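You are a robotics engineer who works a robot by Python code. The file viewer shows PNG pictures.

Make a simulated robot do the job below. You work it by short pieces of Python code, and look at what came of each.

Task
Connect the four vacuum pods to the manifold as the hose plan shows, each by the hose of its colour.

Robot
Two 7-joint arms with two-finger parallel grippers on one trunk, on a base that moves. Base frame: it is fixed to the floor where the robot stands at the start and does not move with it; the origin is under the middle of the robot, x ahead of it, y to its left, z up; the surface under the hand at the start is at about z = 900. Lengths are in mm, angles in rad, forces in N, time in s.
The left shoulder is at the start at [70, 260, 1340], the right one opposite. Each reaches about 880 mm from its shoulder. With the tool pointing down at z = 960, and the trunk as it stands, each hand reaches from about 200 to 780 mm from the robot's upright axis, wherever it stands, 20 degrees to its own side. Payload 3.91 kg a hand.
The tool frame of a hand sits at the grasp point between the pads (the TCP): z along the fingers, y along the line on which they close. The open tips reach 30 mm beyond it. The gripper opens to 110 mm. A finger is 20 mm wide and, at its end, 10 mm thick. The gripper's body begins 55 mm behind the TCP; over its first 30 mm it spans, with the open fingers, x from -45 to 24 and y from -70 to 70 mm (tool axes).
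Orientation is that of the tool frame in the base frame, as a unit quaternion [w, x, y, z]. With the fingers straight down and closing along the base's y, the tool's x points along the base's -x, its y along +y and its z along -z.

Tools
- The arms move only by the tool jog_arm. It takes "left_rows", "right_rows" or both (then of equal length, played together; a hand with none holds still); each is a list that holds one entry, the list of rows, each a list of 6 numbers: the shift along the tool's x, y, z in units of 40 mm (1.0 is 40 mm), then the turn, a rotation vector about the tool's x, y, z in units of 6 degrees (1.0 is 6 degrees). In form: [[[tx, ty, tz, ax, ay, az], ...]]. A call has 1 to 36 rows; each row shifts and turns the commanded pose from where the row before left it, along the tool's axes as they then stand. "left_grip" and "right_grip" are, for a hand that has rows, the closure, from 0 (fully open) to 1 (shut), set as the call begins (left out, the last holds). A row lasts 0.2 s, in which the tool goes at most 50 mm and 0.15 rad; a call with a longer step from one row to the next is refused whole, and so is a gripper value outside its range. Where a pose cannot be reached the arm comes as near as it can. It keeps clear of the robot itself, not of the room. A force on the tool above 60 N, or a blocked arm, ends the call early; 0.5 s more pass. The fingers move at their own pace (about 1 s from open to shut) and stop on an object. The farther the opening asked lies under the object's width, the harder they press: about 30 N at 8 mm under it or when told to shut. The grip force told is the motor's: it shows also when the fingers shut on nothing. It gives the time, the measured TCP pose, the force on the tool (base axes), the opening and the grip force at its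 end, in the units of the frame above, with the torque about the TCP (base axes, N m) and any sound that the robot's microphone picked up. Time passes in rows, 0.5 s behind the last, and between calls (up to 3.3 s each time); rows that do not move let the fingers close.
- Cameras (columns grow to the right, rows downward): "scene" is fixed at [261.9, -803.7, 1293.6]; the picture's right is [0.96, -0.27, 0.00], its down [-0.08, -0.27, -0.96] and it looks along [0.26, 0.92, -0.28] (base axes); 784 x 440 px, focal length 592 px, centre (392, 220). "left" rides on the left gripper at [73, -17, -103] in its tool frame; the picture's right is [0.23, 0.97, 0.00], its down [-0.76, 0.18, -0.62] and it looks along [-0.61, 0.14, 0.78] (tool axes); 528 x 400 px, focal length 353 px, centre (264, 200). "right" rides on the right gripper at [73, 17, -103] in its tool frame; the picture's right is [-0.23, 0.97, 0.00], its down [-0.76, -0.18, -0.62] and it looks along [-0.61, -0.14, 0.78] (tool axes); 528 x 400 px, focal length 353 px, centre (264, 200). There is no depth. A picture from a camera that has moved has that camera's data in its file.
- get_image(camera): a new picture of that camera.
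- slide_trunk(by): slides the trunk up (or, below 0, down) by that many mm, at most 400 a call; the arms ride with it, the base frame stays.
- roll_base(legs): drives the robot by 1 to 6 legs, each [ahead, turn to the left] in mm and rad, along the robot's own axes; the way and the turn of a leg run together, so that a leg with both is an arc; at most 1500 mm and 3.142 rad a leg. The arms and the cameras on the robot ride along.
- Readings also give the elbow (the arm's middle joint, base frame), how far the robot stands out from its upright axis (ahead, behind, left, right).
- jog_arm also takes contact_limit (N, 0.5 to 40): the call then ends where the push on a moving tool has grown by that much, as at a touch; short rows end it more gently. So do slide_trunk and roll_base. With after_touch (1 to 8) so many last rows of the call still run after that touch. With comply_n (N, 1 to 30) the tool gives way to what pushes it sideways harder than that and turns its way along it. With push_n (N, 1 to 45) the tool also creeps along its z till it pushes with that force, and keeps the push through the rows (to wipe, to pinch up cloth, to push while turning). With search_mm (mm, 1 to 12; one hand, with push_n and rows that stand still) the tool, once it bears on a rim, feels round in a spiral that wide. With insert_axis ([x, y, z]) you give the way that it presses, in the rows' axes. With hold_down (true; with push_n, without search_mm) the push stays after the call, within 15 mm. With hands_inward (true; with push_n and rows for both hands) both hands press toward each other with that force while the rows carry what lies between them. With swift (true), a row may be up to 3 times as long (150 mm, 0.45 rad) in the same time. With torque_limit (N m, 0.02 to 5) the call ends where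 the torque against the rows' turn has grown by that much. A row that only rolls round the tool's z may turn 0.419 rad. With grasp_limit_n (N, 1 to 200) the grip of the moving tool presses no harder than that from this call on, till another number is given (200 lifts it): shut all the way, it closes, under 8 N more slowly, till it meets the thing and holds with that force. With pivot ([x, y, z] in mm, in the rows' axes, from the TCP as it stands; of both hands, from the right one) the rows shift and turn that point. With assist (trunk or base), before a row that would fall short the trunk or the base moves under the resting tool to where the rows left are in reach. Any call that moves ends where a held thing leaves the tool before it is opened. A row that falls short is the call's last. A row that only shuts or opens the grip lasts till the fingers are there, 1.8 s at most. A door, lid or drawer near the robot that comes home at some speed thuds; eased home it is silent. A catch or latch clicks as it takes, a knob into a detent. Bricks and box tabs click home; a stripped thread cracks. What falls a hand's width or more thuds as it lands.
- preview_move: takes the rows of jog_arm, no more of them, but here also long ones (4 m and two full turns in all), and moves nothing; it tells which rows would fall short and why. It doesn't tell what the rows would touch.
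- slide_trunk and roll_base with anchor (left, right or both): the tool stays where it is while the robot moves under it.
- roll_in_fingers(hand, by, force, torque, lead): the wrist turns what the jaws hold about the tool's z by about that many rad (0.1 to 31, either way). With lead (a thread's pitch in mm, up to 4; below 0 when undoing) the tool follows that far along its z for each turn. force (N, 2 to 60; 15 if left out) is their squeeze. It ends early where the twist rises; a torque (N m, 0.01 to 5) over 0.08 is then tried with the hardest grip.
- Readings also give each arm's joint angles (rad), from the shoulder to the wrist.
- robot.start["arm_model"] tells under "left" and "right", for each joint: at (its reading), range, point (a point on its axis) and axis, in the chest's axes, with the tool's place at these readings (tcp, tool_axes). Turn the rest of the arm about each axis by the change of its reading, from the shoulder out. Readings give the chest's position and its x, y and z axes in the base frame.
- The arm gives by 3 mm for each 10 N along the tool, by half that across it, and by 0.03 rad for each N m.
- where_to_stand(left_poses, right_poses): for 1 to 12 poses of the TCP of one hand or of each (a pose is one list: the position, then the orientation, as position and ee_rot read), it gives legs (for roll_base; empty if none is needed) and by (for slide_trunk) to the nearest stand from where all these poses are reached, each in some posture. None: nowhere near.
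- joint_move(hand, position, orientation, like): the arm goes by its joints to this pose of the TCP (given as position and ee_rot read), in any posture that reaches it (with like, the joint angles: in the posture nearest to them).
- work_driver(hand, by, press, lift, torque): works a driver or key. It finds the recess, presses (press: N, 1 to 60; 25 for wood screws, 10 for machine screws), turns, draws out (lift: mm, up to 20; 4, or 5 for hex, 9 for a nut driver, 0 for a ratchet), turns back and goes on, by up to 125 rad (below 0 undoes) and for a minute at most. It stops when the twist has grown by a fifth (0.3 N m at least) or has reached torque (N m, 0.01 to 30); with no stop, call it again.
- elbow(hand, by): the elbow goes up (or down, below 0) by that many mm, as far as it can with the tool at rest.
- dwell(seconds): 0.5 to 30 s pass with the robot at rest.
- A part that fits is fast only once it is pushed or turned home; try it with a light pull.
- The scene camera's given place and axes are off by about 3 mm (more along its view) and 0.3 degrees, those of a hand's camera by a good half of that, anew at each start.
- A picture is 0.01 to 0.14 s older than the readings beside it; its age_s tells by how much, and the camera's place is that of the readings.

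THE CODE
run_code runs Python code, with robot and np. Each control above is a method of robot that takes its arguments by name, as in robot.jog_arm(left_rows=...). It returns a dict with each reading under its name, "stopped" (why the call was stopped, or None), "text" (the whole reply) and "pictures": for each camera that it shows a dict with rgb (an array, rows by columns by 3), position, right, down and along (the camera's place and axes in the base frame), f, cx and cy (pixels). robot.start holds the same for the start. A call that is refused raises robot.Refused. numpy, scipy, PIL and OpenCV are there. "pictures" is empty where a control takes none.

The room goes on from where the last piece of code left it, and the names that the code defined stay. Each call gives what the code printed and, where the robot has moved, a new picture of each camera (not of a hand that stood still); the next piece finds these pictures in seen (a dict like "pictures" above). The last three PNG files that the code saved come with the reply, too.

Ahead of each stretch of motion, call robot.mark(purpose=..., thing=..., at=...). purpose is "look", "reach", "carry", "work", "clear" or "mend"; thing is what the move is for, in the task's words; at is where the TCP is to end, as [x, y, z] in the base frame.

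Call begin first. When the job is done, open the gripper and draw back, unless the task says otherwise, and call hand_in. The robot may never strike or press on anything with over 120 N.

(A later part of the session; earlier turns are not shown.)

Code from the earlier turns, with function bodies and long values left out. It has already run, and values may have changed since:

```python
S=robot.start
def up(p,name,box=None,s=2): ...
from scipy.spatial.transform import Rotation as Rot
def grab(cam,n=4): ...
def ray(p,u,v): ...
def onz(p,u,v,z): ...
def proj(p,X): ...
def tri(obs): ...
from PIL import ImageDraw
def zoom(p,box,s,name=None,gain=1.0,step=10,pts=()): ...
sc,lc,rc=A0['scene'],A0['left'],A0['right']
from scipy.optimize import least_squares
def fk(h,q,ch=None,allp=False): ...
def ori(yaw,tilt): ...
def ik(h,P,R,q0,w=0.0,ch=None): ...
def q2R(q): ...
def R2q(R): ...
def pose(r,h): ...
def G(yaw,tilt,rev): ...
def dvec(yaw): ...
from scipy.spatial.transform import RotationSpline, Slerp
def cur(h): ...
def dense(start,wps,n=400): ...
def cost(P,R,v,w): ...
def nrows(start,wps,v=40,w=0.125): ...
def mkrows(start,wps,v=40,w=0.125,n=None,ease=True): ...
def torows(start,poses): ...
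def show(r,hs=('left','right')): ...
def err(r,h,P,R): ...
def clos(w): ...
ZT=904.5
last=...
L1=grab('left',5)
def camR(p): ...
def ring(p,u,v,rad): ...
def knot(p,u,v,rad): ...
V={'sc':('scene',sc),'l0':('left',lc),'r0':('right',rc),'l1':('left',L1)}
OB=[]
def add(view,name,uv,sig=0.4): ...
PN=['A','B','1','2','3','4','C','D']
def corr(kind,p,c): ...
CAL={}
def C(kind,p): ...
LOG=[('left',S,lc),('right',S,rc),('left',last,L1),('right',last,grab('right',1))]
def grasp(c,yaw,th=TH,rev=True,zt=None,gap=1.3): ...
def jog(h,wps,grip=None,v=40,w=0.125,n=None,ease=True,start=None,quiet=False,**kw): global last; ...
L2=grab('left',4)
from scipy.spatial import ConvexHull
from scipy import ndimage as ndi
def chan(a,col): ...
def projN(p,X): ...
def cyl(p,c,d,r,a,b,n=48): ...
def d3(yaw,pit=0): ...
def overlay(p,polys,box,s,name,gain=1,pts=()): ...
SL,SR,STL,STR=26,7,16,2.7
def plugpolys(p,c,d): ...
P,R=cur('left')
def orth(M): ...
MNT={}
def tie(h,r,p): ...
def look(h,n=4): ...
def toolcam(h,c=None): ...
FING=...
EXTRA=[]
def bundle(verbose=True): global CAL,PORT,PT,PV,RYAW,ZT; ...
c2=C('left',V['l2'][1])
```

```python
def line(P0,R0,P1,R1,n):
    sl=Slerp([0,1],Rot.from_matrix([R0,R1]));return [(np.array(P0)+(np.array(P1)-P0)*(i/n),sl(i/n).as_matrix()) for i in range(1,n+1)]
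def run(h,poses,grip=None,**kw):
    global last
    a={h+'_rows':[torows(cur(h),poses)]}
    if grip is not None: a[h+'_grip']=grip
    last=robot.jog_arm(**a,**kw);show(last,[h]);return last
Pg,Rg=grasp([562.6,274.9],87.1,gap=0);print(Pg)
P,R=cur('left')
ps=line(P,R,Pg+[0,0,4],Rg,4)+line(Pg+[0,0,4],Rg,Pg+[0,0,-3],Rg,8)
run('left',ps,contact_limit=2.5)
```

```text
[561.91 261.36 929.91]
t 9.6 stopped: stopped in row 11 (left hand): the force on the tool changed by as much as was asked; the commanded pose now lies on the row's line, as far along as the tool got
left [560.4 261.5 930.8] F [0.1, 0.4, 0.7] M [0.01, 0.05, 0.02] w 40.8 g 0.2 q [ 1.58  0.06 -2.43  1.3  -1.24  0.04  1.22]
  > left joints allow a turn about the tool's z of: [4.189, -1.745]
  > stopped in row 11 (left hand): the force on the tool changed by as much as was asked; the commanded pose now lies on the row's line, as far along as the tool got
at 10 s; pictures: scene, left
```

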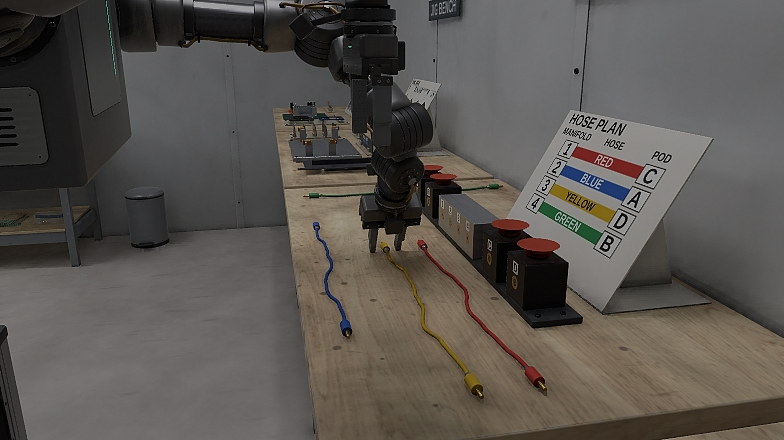

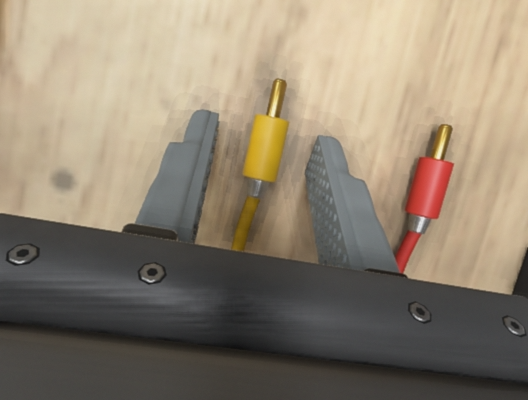

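```python
def fitplug(p,col,c0,yaw0,free='xyy',pit0=0,stem=None,sig=None):
    # fit sleeve outline to colour edge; free: 'xyy' (x,y,yaw) or 'all' (x,y,z,yaw,pitch)
    g=chan(p['rgb'],col);x=np.r_[c0,yaw0,pit0].astype(float)
    uv=proj(p,c0)
    for it,rng_ in enumerate((14,8,4,3)):
        poly=cyl(p,x[:3],d3(x[3],x[4]),SR,-SL/2,SL/2);ctr=poly.mean(0)
        seg=np.roll(poly,-1,0)-poly;Ls=np.linalg.norm(seg,axis=1);cs=np.r_[0,np.cumsum(Ls)]
        ax=proj(p,x[:3]+d3(x[3],x[4]))-proj(p,x[:3]);sc_=np.linalg.norm(ax);ax/=sc_;wd=np.ptp((poly-ctr)@[-ax[1],ax[0]])
        E=[]
        for s in np.linspace(0,cs[-1],90,endpoint=False):
            i=np.searchsorted(cs,s,side='right')-1;q=poly[i]+seg[i]*(s-cs[i])/Ls[i];n=np.array([seg[i][1],-seg[i][0]])/Ls[i]
            if n@(q-ctr)<0:n=-n
            if abs(n@ax)>0.5 and (q-ctr)@ax>0 and abs((q-ctr)@[-ax[1],ax[0]])<0.24*wd and col=='y': continue
            t=np.arange(-rng_,rng_+.01,.25);pr=ndi.map_coordinates(g,[(q[1]+n[1]*t)-.5,(q[0]+n[0]*t)-.5],order=1,mode='nearest')
            d=-ndi.gaussian_filter1d(pr,2,order=1);k=np.argmax(d)
            if d[k]>0.015 and 0<k<len(t)-1: E.append(q+n*t[k])
        E=np.array(E)
        def res(y):
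            z=x.copy();z[idx]=y;h=ConvexHull(cyl(p,z[:3],d3(z[3],z[4]),SR,-SL/2,SL/2)).equations
            return (E@h[:,:2].T+h[:,2]).max(1)
        idx=[0,1,3] if free=='xyy' else [0,1,2,3] if free=='xyzy' else [0,1,2,3,4]
        s=least_squares(res,x[idx],loss='cauchy',f_scale=0.7,diff_step=1e-5);x[idx]=s.x
    return x,np.median(s.fun),np.median(np.abs(s.fun)),len(E)
L3=look('left');c3=C('left',L3)
x,*q=fitplug(c3,'y',[562,275,907],87);print(x,q)
xr,*q=fitplug(c3,'r',[639,269,907],87);print(xr,q)
P,R=L3['P'],L3['R'];print('in tool',R.T@(x[:3]-P))
overlay(c3,plugpolys(c3,x[:3],d3(x[3]))+plugpolys(c3,xr[:3],d3(xr[3])),(180,70,470,240),4,'a.png')
Pg,Rg=grasp(x[:2],x[3],zt=900,gap=0.9);print(Pg,P)
robot.mark(purpose='reach',thing='yellow hose, left plug',at=[float(v) for v in Pg])
run('left',[(Pg,Rg)]*6,grip=1.0)
L4=look('left');zoom(L4,(200,60,340,230),6,'b.png')
```

```text
[561.59 274.79 907.    86.36   0.  ] [np.float64(0.24275963651541588), np.float64(0.25962623396458184), 83]
[637.87 268.65 907.    85.95   0.  ] [np.float64(0.11877304717317116), np.float64(0.25262889912644937), 90]
in tool [-0.42  0.51 27.28]
[560.72 261.26 931.53] [560.4 261.5 930.8]
t 10.9 stopped: None
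left [561.3 262.  931.9] F [-0.4, -0.4, -0.6] M [-0.02, 0.0, 0.0] w 13.3 g 29.9 q [ 1.59  0.07 -2.43  1.32 -1.23  0.03  1.21]
  > left joints allow a turn about the tool's z of: [4.189, -1.92]
at 11 s; pictures: scene, left, a.png, b.png
```

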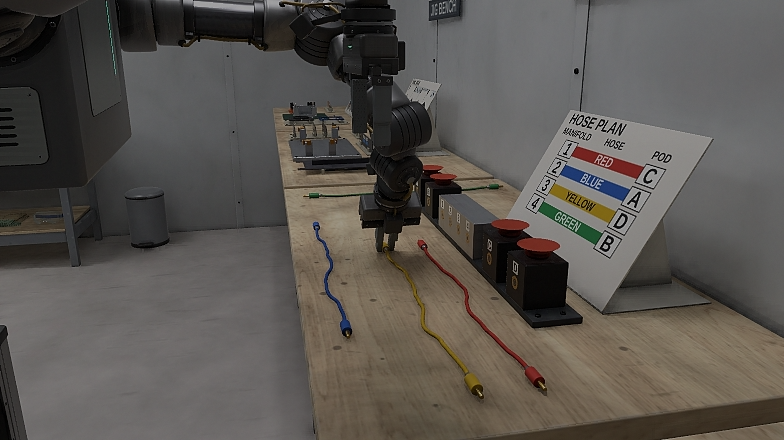

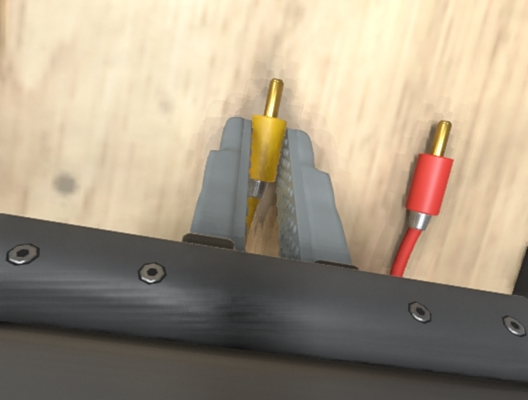

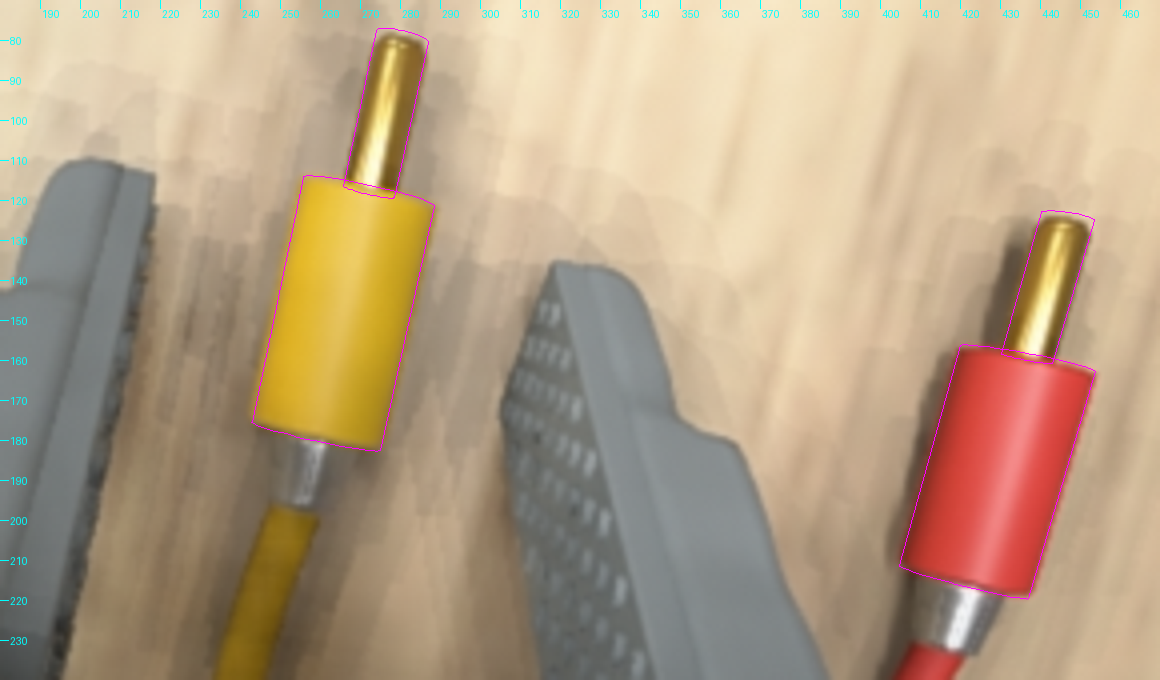

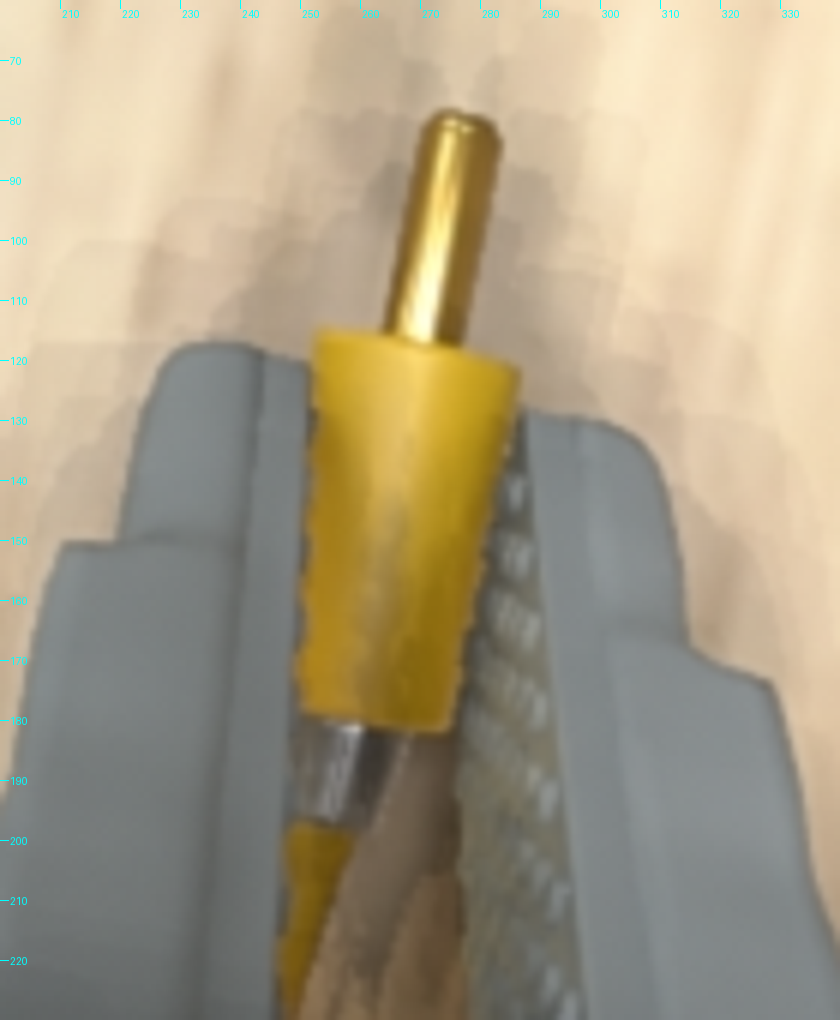

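```python
EXTRA[:]=[lambda pts,zt:(zt-899.9)/0.4]
bundle()
HOLD={}
def sethold(h,view,c,yaw,pit=0):
    P,R=view['P'],view['R'];ct=R.T@(np.array(c)-P);dt=R.T@d3(yaw,pit)
    ct[1]=0;dt[1]=0;dt/=np.linalg.norm(dt);HOLD[h]=(ct,dt);print('hold',ct,dt,'tilt',np.degrees(np.arcsin(dt[2])))
def tcp_for(h,tip,yaw=None,pit=0):
    ct,dt=HOLD[h];yaw=RYAW if yaw is None else yaw
    R=G(yaw,np.degrees(np.arcsin(dt[2]))+pit,dt[0]>0)
    return np.array(tip)-R@(ct+dt*(SL/2+STL)),R
def plugnow(h,r=None):
    P,R=pose(last if r is None else r,h);ct,dt=HOLD[h];return P+R@ct,R@dt
def rel(h,port,r=None):
    c,d=plugnow(h,r);e=c+d*(SL/2+STL)-PORT[port];n=dvec(RYAW);return np.array([e@n,e@dvec(RYAW+90),e[2]])
c4=C('left',L4);a=onz(c4,269.5,118.3,907);t=onz(c4,276.8,79,907);print(a,t,L4['R'].T@(a-L4['P']),L4['R'].T@(t-L4['P']))
sethold('left',L4,a-d3(86.4)*13,86.4)
N=dvec(RYAW)
Pi,Ri=tcp_for('left',PORT['3']-N*7);print(Pi)
P,R=cur('left')
robot.mark(purpose='carry',thing='yellow hose to manifold port 3',at=[float(v) for v in tcp_for('left',PORT['3']+N*16)[0]])
jog('left',[(P+[2,0,30],G(80,30,1)),([590,250,990],G(35,30,1)),(Pi-N*22+[0,0,8],G(RYAW+3,30,1)),(Pi,Ri)],v=22,w=0.11)
L5=look('left');S5=grab('scene');print(rel('left','3'))
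c5=C('left',L5);c,d=plugnow('left')
overlay(c5,plugpolys(c5,c,d),(120,0,440,200),4,'a.png',pts=[proj(c5,PORT[k]) for k in '234'])
s5=C('scene',S5);overlay(s5,plugpolys(s5,c,d),(400,180,490,260),12,'b.png',gain=1.8,pts=[proj(s5,PORT[k]) for k in '1234'])
```

```text
cost 15.4 ZT 899.84 yaw -4.65 dx -0.09 sd [0.69 0.55 0.7  0.   0.38 0.35] s [ 310.4   200.35   84.05   28.02  -28.01  -84.05 -200.7  -310.65]
scene [ 0.83  3.08 -3.02] [-0.08  0.38  0.34] 
left [-0.35 -0.71  0.01] [-0.03 -0.03  0.01] [  73.45  -17.47 -102.55]
right [-0.63 -0.4   3.21] [-0.06  0.06  0.01] [  71.5    15.99 -100.25]
A [729.95 571.72 944.37]; B [721.03 462.03 944.37]; 1 [711.7  346.1  944.37]; 2 [707.16 290.26 944.37]; 3 [702.62 234.41 944.37]; 4 [698.08 178.56 944.37]; C [688.53  62.3  944.37]; D [679.62 -47.29 944.37]; 
[('l0', 'yc', [0.6, -0.1])]
[562.77 287.85 907.  ] [563.65 303.96 907.  ] [10.16 -0.26 34.45] [24.17 -0.46 42.44]
hold [-1.13  0.   28.02] [0.87 0.   0.5 ] tilt 29.68654494142779
[653.89 238.37 969.27]
t 14.7 stopped: None
left [652.1 237.3 968.1] F [0.3, 0.2, 0.9] M [0.01, -0.03, 0.0] w 13.3 g 30.1 q [ 1.61  0.48 -2.18  1.54 -0.68 -0.38 -0.64]
  > left joints allow a turn about the tool's z of: [2.443, -6.283]
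17 rows; err [-1.79 -1.07 -1.17] [ 0.   -0.11  0.15]
[-8.65 -1.1  -1.09]
at 15 s; pictures: scene, left, a.png, b.png
```

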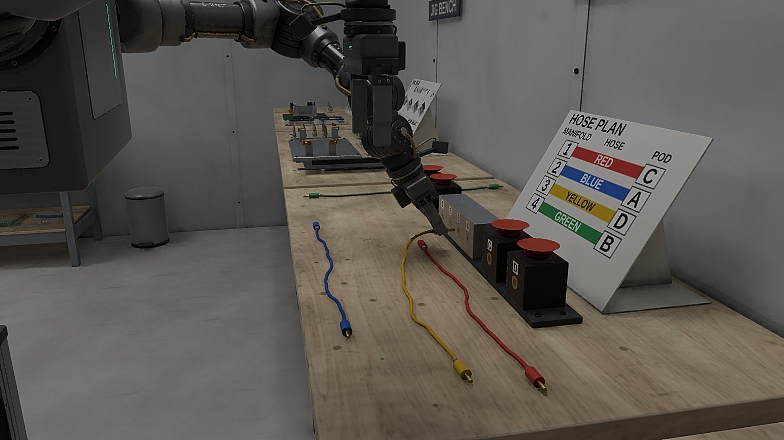

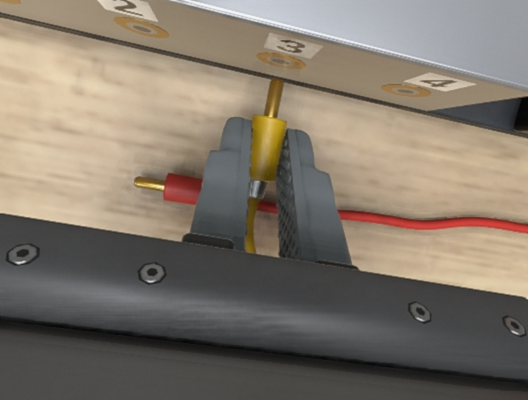

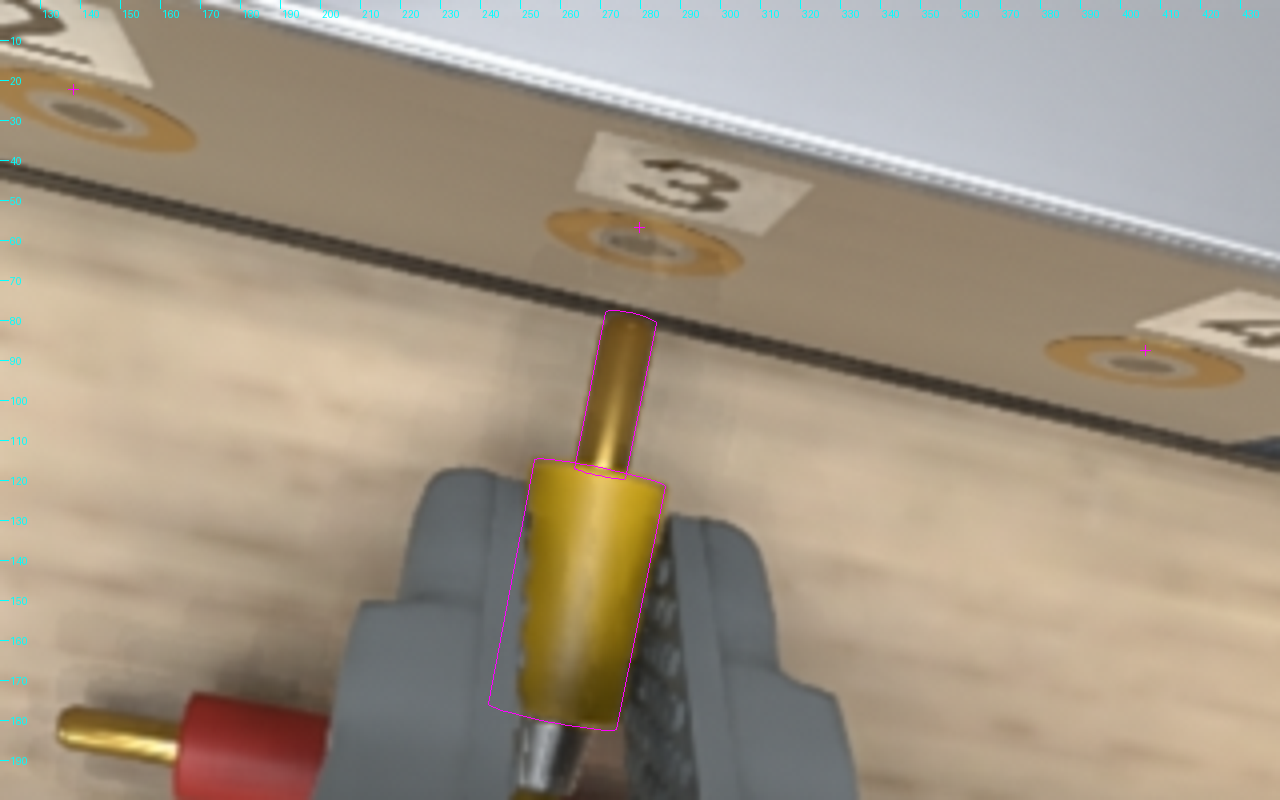

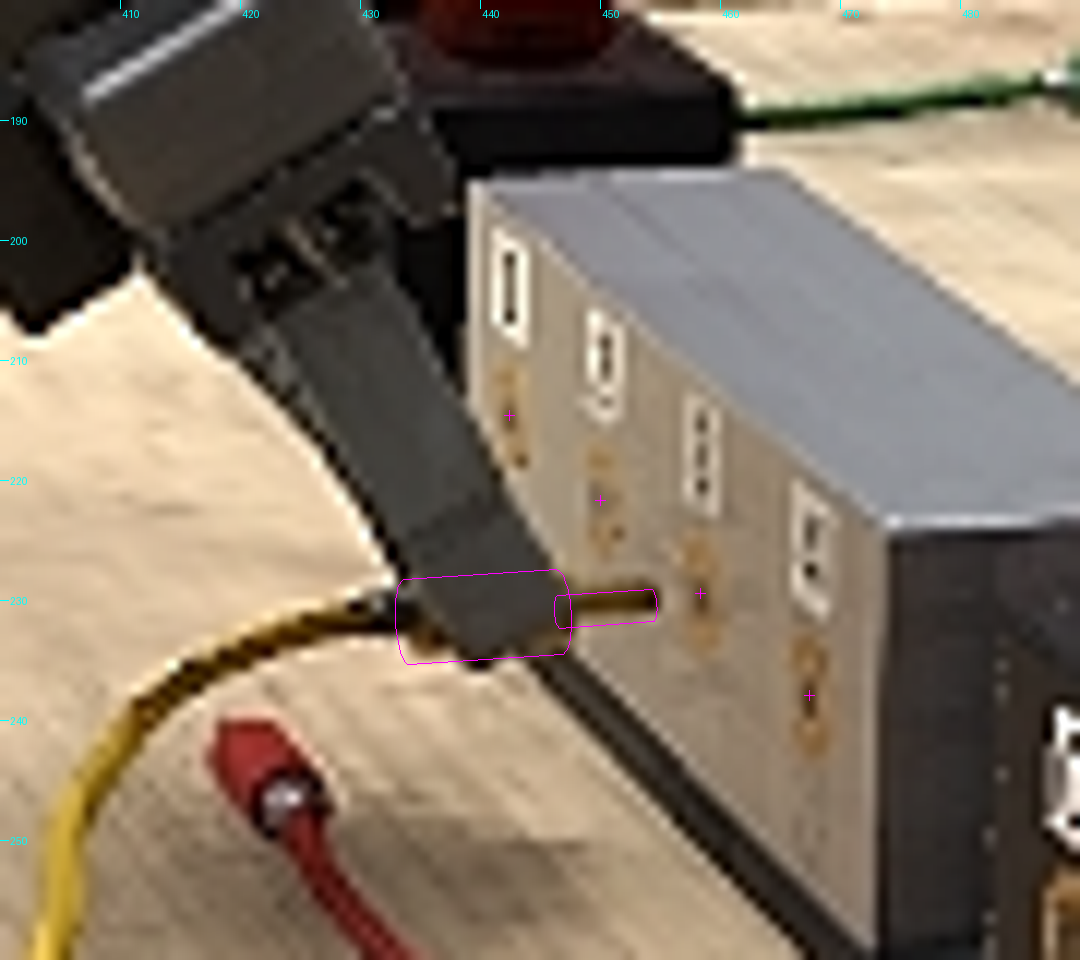

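```python
V['l5']=('left',L5)
for n,u,v in [('2',142.3,28.5),('3',281,60.5),('4',406,90.5)]:
    print(n,np.array(ring(L5,u,v,27)))
add('l5','2',(142.4,28.5),0.5);add('l5','3',(280.3,60.7),0.5);add('l5','4',(405.6,90.7),0.5)
V['l3']=('left',L3);add('l3','k5',knot(L3,64,179,16));add('l3','rc',proj(c3,xr[:3]));add('l3','yc',proj(c3,x[:3]))
rt=np.array(xr[:3])+d3(xr[3])*28.6;add('l3','rt',(447,124.6));add('l5','rt',(134.5,181.7));add('l2','rt',(421.3,120.8));add('l1','rt',(352,128))
bundle();print(PV['l5'],rel('left','3'))
c5=C('left',L5);c,d=plugnow('left')
zoom(L5,(110,5,440,110),5,'a.png',pts=[proj(c5,PORT[k]) for k in '234'])
```

```text
2 [141.21  27.47]
3 [281.    60.74]
4 [406.12  90.63]
cost 25.2 ZT 899.81 yaw -4.61 dx 0.03 sd [0.44 0.35 0.6  0.   0.37 0.34] s [ 310.15  200.16   83.58   27.85  -27.86  -83.58 -200.4  -310.33]
scene [ 0.64  2.93 -3.64] [-0.09  0.36  0.32] 
left [-0.11 -0.55 -0.59] [-0.01 -0.13  0.06] [  73.75  -17.29 -103.12]
right [-0.58 -0.26  2.84] [-0.03  0.05  0.  ] [  71.61   16.07 -100.62]
A [729.09 571.08 944.48]; B [720.25 461.45 944.48]; 1 [710.84 345.25 944.48]; 2 [706.36 289.7  944.48]; 3 [701.88 234.17 944.48]; 4 [697.41 178.63 944.48]; C [688.05  62.18 944.48]; D [679.22 -47.39 944.48]; 
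[('l0', 'yc', [0.7, 0.0])]
[-0.27 -0.4  -0.85  0.   -0.    0.  ] [-7.94 -0.79 -1.2 ]
at 15 s; pictures: a.png
```

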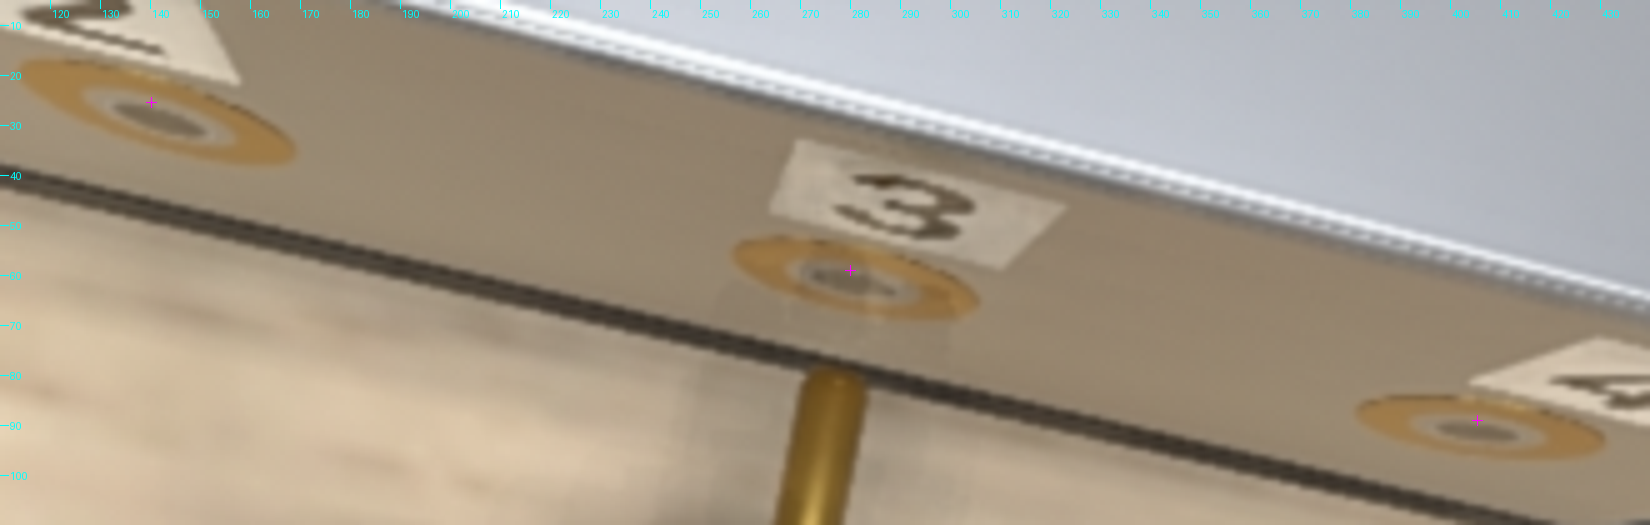

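```python
N=dvec(RYAW);P,R=cur('left')
robot.mark(purpose='work',thing='push yellow plug into port 3',at=[float(v) for v in P+N*23.5])
P1=P+N*4+[0,0,0.5]
run('left',[(P1,R)]+line(P1,R,P1+N*22,R,14),contact_limit=12)
print(rel('left','3'))
L6=look('left');zoom(L6,(200,40,360,200),6,'a.png')
```

```text
t 18.5 stopped: stopped in row 15 (left hand): the force on the tool changed by as much as was asked; the commanded pose now lies on the row's line, as far along as the tool got
left [673.6 235.4 971.3] F [-1.9, 0.8, -0.8] M [0.02, 0.08, 0.07] w 13.3 g 30.3 q [ 1.6   0.45 -2.17  1.44 -0.68 -0.31 -0.68]
  > left joints allow a turn about the tool's z of: [2.443, -6.283]
  > stopped in row 15 (left hand): the force on the tool changed by as much as was asked; the commanded pose now lies on the row's line, as far along as the tool got
[13.39 -1.18  1.57]
at 18 s; pictures: scene, left, a.png
```

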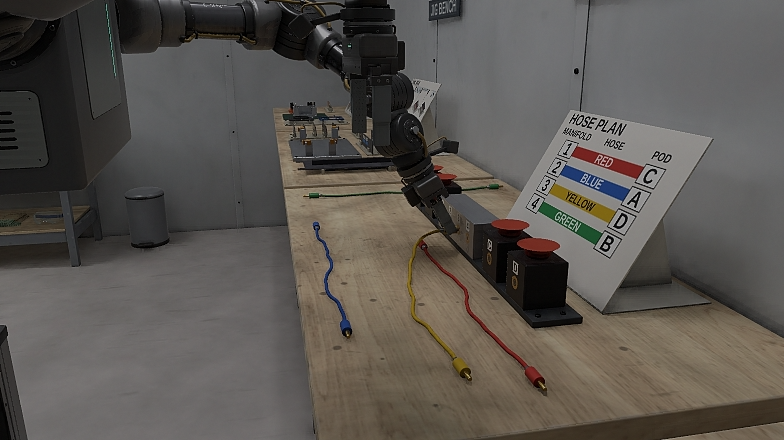

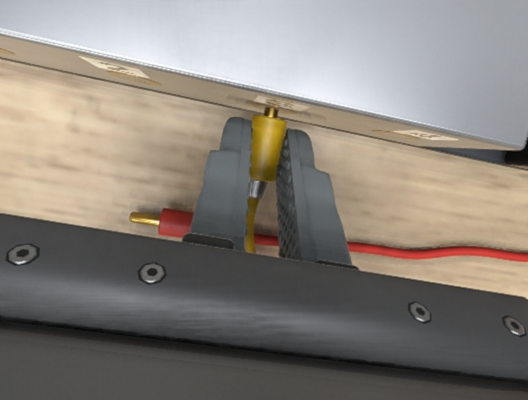

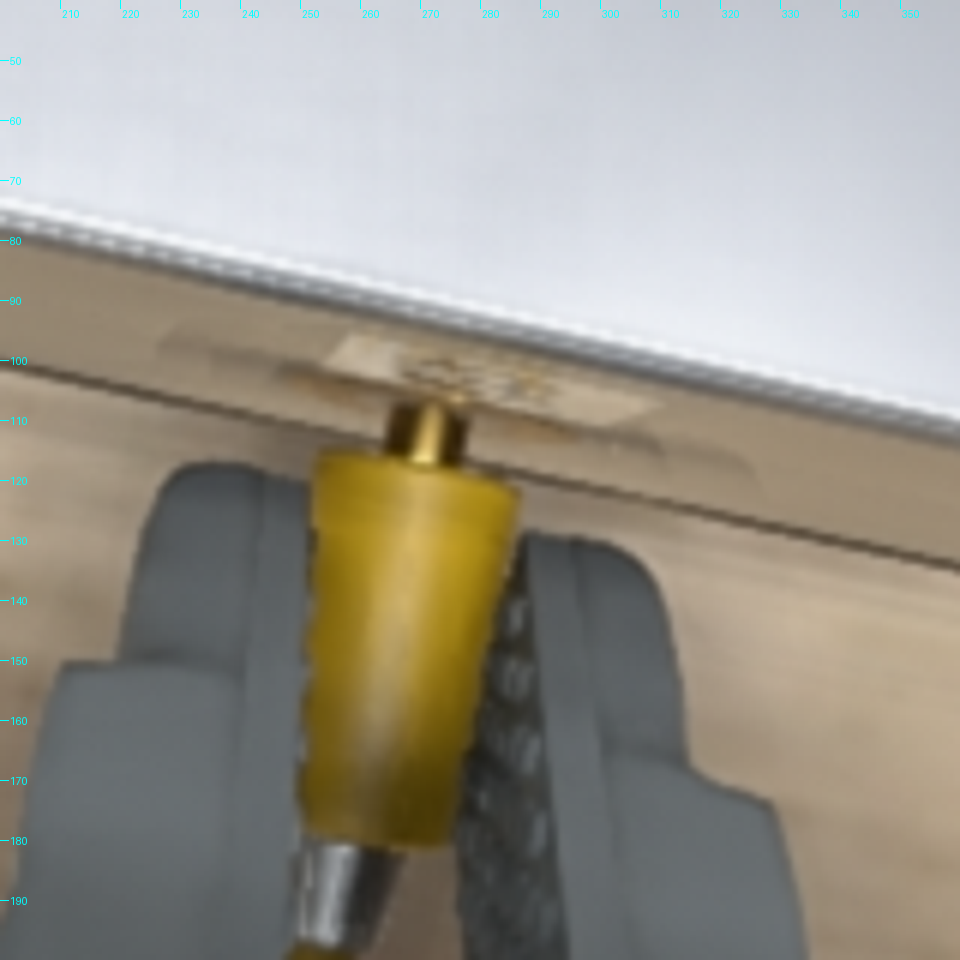

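```python
P,R=cur('left')
run('left',line(P,R,P+N*11+[0,0,-2],R,10),contact_limit=30)
print(rel('left','3'))
L7=look('left');zoom(L7,(200,40,360,200),6,'a.png')
```

```text
t 20.8 stopped: None
left [677.4 236.6 968.4] F [-15.8, 0.6, 1.7] M [0.0, 0.35, 0.03] w 13.3 g 30.2 q [ 1.59  0.44 -2.16  1.4  -0.68 -0.28 -0.69]
  > left joints allow a turn about the tool's z of: [2.443, -6.283]
  > heard: snap
[16.93  0.11 -1.58]
at 21 s; pictures: scene, left, a.png
```

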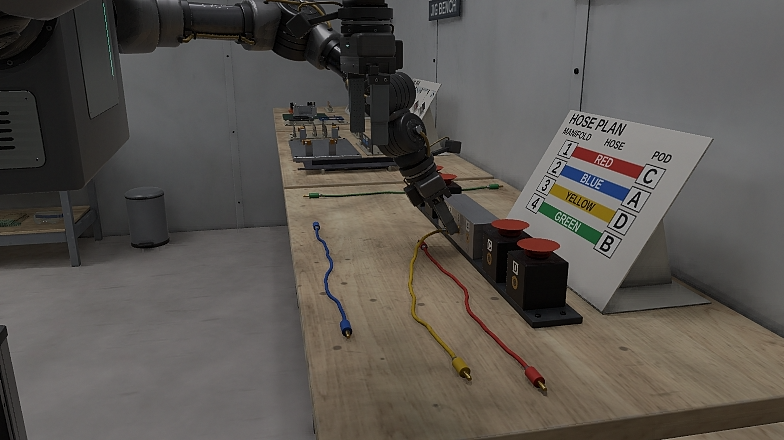

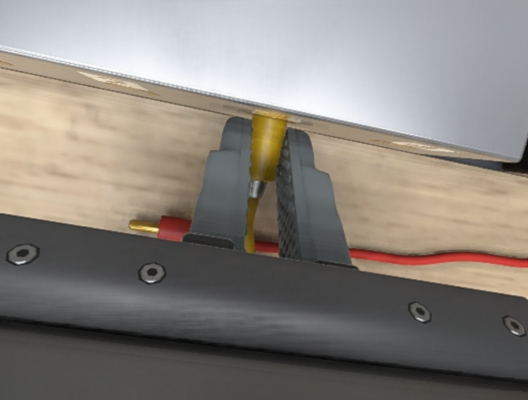

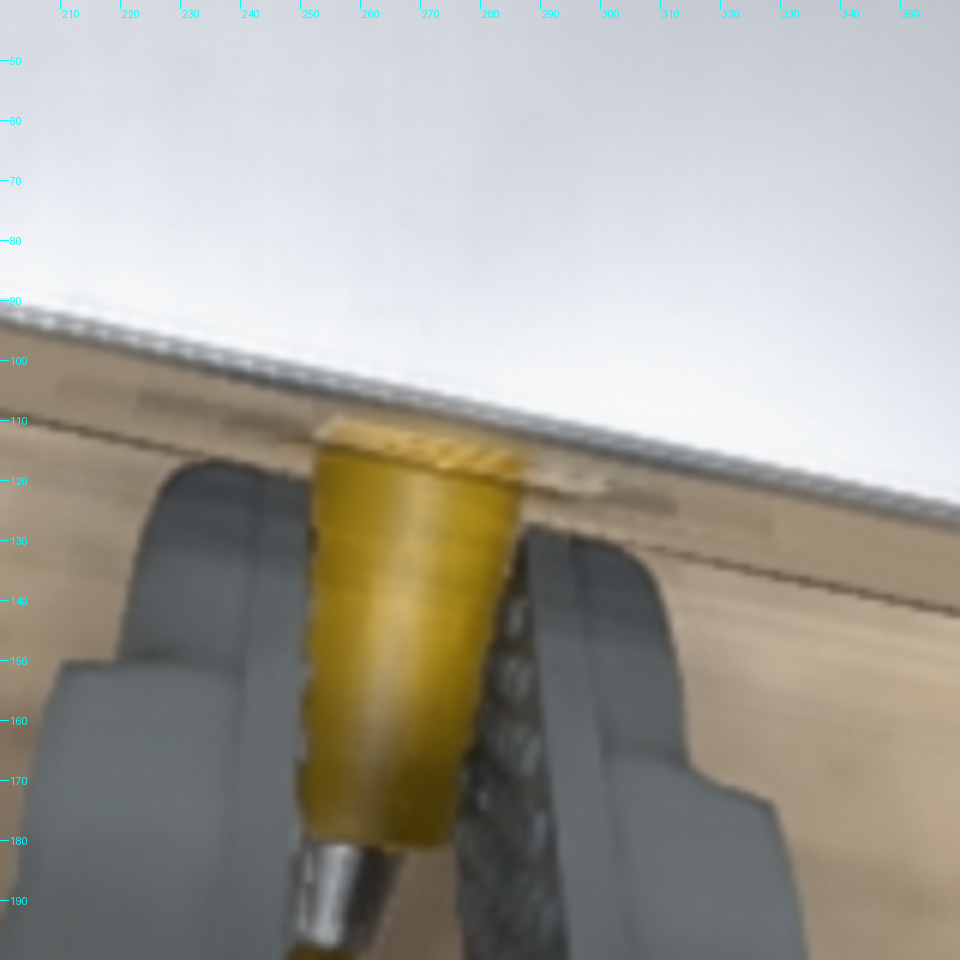

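```python
P,R=cur('left')
robot.mark(purpose='work',thing='light pull on yellow plug in port 3',at=[float(v) for v in P])
e=P-N*9.5+[0,0,1.0]
run('left',line(P,R,e,R,4)+[(e,R)]*2)
print(rel('left','3'))
L8=look('left');zoom(L8,(200,40,360,200),5,'a.png')
```

```text
t 22.0 stopped: None
left [677.  236.5 968. ] F [2.7, 0.8, 1.1] M [-0.01, -0.03, 0.03] w 13.3 g 30.0 q [ 1.59  0.45 -2.16  1.43 -0.67 -0.31 -0.69]
  > left joints allow a turn about the tool's z of: [2.443, -6.283]
[16.95 -0.   -1.29]
at 22 s; pictures: scene, right, a.png
```

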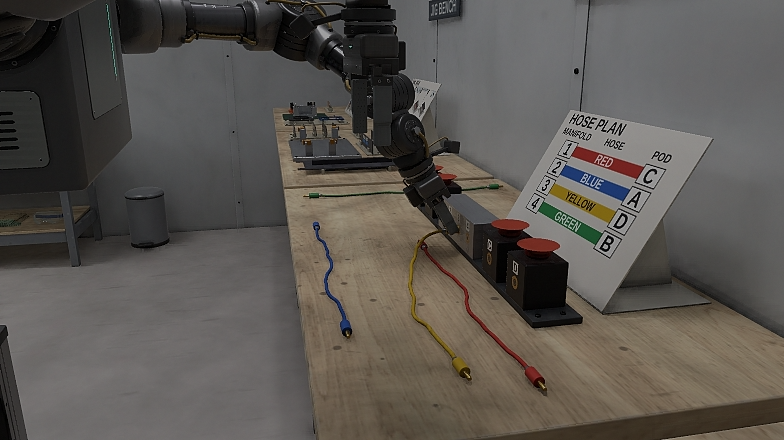

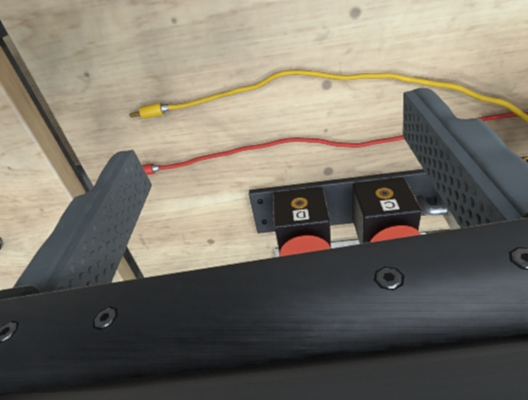

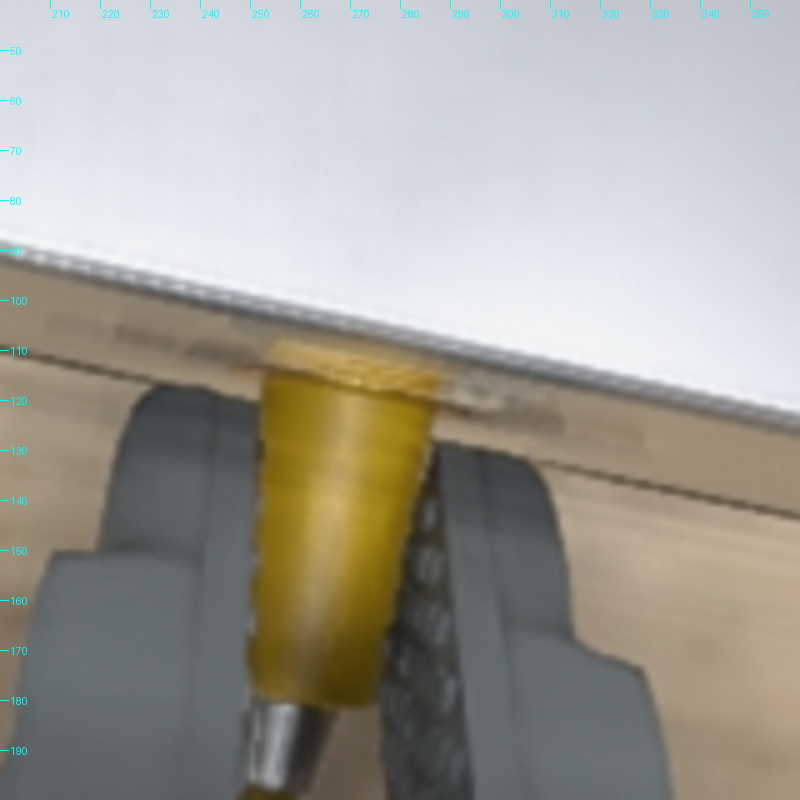

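```python
P,R=cur('left');e=P-N*2.2
run('left',[(e,R)]*3);print(rel('left','3'))
S8=grab('scene');s8=C('scene',S8)
def box(p,P,R,xs,ys,zs):
    X=np.array([P+R@np.array([x,y,z]) for x in xs for y in ys for z in zs]);uv=projN(p,X);return uv[ConvexHull(uv).vertices]
P,R=cur('left');Pr,Rr=cur('right')
overlay(s8,[box(s8,P,R,(-45,24),(-70,70),(-55,-85)),box(s8,Pr,Rr,(-45,24),(-70,70),(-55,-85))],(320,10,480,250),5,'a.png',gain=2.5)
print(onz(C('left',L1),497,112,975),onz(C('left',L1),497,112,972),onz(C('left',L5),280,28,975),onz(C('left',L5),280,28,972))
print(tri([(C('left',V['l1'][1]),497.5,114),(s8,443.5,199)]))
for u,v in [(439,195),(473.5,223.5)]:
    o,d=ray(s8,u,v);t=(PORT['3']-o)@N/(d@N);print(o+d*t)
```

```text
t 22.7 stopped: None
left [676.9 236.5 967.9] F [7.1, -1.1, -1.0] M [0.01, -0.13, 0.03] w 13.3 g 30.0 q [ 1.59  0.45 -2.16  1.44 -0.67 -0.32 -0.68]
  > left joints allow a turn about the tool's z of: [2.443, -6.283]
[16.87 -0.02 -1.37]
[709.86 318.61 975.  ] [712.2  319.34 972.  ] [703.99 239.3  975.  ] [704.94 238.94 972.  ]
(array([701.46, 316.88, 987.04]), [array([-0.2, -0.1]), array([ 0., -0.])])
[713.22 374.7  981.15]
[694.9  147.52 982.16]
at 23 s; pictures: scene, a.png
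```

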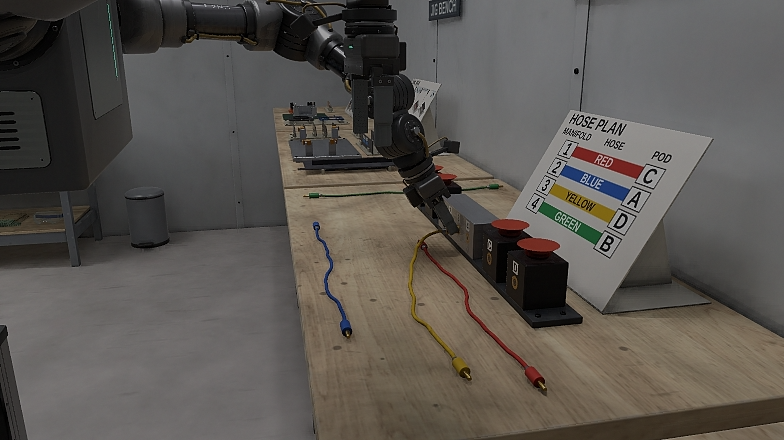

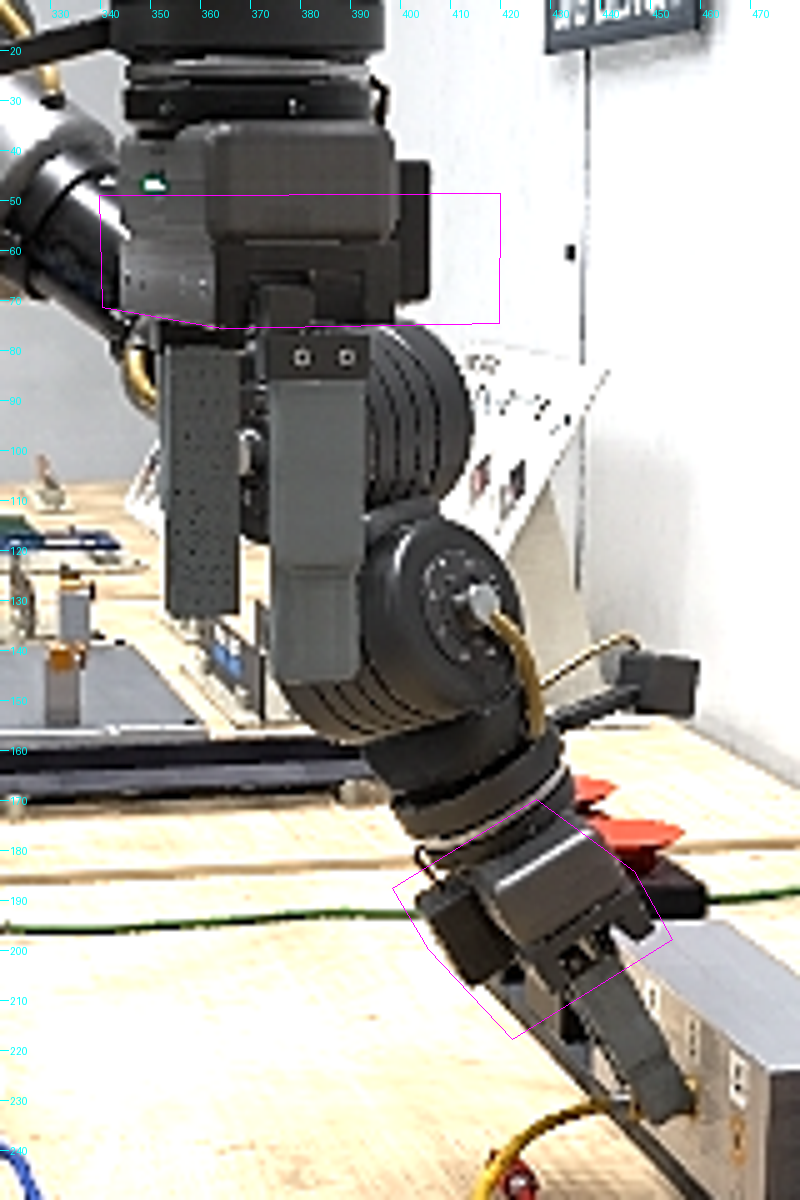

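```python
for hw in (50,55,60): print(hw,[proj(s8,Pr+Rr@np.array([x,y,-65])) for x,y in [(24,hw),(24,-hw),(-24,-hw)]])
s0=C('scene',sc)
for n,col,uv,yw in [('rR','r',(535,377),-92),('bR','b',(346,328),-92),('bL','b',(316.3,225.3),88),('gN','g',(314,195.3),178),('gF','g',(494,186.3),0)]:
    print(n,onz(s0,*uv,907))
print('red R',onz(s0,544.5,389,907),onz(s0,526.5,367,907))
# yellow hose near port 3
for v in (200,220,245): print(onz(C('left',L8),{200:252,220:250,245:249}[v],v,942))
PgL,RgL=grasp([637.9,268.65],86,th=22,zt=900,gap=1.0);print(PgL)
PgR,RgR=grasp(onz(s0,535,377,907),-92,th=30,zt=900,gap=1.0);print(PgR)
P,R=cur('left')
wl=[(P+[-12,0,32],G(RYAW+3,29,1)),(PgL+[3,-8,88],G(45,25,1)),(PgL+[0,0,62],RgL),(PgL,RgL)]
print(robot.preview_move(left_rows=[mkrows(cur('left'),wl)])['text'])
q0=np.array(last['right_joint angles']);PpR=PgR+[0,0,90]
q1,e=ik('right',PpR,RgR,np.array([1.7,-0.05,-2.45,1.1,-1.25,0.25,1.1]));print(q1,e)
for s in np.linspace(0,1,6):
    p,r,pts=fk('right',q0+(q1-q0)*s,allp=True);print('  ',p,r[:,2],pts[3])
```

```text
50 [array([343.28,  64.47]), array([360.14,  66.39]), array([398.42,  65.92])]
55 [array([342.53,  64.39]), array([361.1,  66.5]), array([399.61,  66.02])]
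60 [array([341.8 ,  64.31]), array([362.08,  66.61]), array([400.81,  66.13])]
rR [ 605.49 -244.83  907.  ]
bR [412.74 -50.3  907.  ]
bL [455.07 469.96 907.  ]
gN [495.21 753.9  907.  ]
gF [1009.58  708.77  907.  ]
red R [ 602.92 -271.55  907.  ] [ 607.09 -220.83  907.  ]
[667.36 237.91 942.  ]
[658.37 237.81 942.  ]
[646.96 237.02 942.  ]
[637.18 258.31 932.3 ]
[ 605.97 -231.29  931.63]
every row is in reach
[ 1.74 -0.06 -2.48  1.14 -1.29  0.34  1.15] 3.3969969477463077e-12
   [ 455.58  -42.83 1205.91] [ 0.  0. -1.] [ 411.91 -278.94 1503.93]
   [ 490.43  -65.33 1158.5 ] [-0.03 -0.08 -1.  ] [ 423.06 -265.69 1479.69]
   [ 522.62  -97.59 1112.94] [-0.05 -0.18 -0.98] [ 431.99 -253.09 1454.75]
   [ 552.11 -137.94 1072.91] [-0.05 -0.28 -0.96] [ 438.71 -241.12 1429.44]
   [ 579.56 -183.69 1041.65] [-0.04 -0.39 -0.92] [ 443.28 -229.73 1404.06]
   [ 605.97 -231.29 1021.63] [-0.02 -0.5  -0.87] [ 445.78 -218.87 1378.88]
at 23 s; pictures: scene
```

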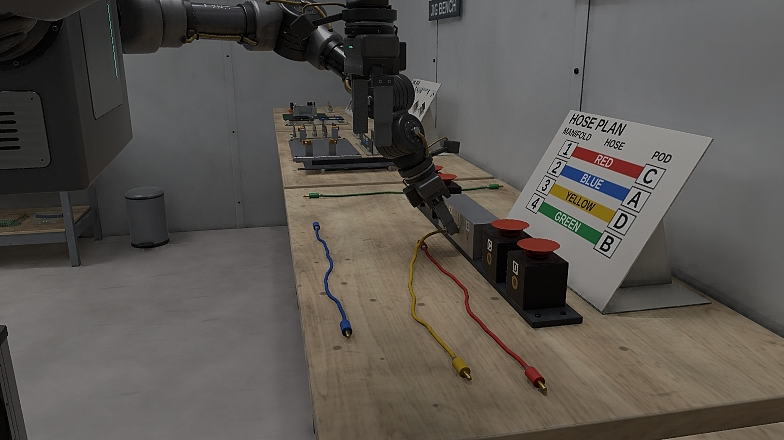

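```python
def leave(h,wps,width=32,relax=3.5,v=30,w=0.125,hold=3):
    global last
    P,R=cur(h);P1=P+N*relax
    rows=torows((P,R),[(P1,R)]*hold)+mkrows((P1,R),wps,v,w)
    pv=robot.preview_move(**{h+'_rows':[rows]})['text']
    if 'would fall short' in pv: print(pv);raise RuntimeError('preview')
    last=robot.jog_arm(**{h+'_rows':[rows],h+'_grip':clos(width)});show(last,[h]);print(len(rows),'rows; err',*err(last,h,*wps[-1]))
P,R=cur('left')
robot.mark(purpose='reach',thing='red hose, left plug (after letting go of the yellow plug)',at=[float(v) for v in PgL])
leave('left',[(P+[-10,0,28],G(RYAW+2,29,1)),(PgL+[6,-8,80],G(45,25,1)),(PgL+[0,2,58],RgL)])
robot.mark(purpose='reach',thing='red hose, right plug',at=[float(v) for v in PgR])
PgR,RgR=grasp(onz(s0,535,377,907),-94,th=30,zt=900,gap=1.0);PpR=PgR+[0,0,80]
last=robot.joint_move(hand='right',position=[float(v) for v in PpR],orientation=R2q(RgR),like=[float(v) for v in q1]);show(last);print(err(last,'right',PpR,RgR))
L9=look('left');R9=look('right')
c9=C('left',L9);xl,*q=fitplug(c9,'r',[637.9,268.65,907],86);print(xl,q)
d9=C('right',R9);xr,*q=fitplug(d9,'r',[605.5,-244.8,907],-94);print(xr,q)
overlay(c9,plugpolys(c9,xl[:3],d3(xl[3])),(150,0,528,280),3,'a.png')
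overlay(d9,plugpolys(d9,xr[:3],d3(xr[3])),(150,40,380,260),4,'b.png')
```

```text
t 26.7 stopped: None
left [633.1 259.7 992. ] F [-0.3, -0.4, -0.8] M [0.02, -0.02, -0.02] w 32.2 g 0.0 q [ 1.63  0.11 -2.23  1.02 -1.33  0.13  0.85]
  > left joints allow a turn about the tool's z of: [4.014, -2.269]
18 rows; err [-4.08 -0.61  1.7 ] [ 0.26 -0.16  0.09]
t 31.7 stopped: None
left [633.3 259.8 991.9] F [0.6, 0.1, 0.0] M [0.01, 0.01, -0.01] w 32.2 g 0.1 q [ 1.62  0.11 -2.24  1.01 -1.32  0.13  0.85]
right [ 606.3 -231.9 1011.5] F [1.5, 0.4, -0.2] M [0.03, 0.0, -0.01] w 110.3 g 0.1 q [ 1.7  -0.06 -2.46  1.09 -1.32  0.33  1.15]
(array([-0.14, -0.59, -0.13]), array([ 0.23, -0.2 , -0.14]))
[638.61 268.6  907.    86.21   0.  ] [np.float64(-0.005156338542633421), np.float64(0.008959570073027834), 90]
[ 606.84 -245.74  907.    -93.8     0.  ] [np.float64(-0.0017844256298076289), np.float64(0.0049062414855427505), 90]
at 32 s; pictures: scene, right, left, a.png, b.png
```

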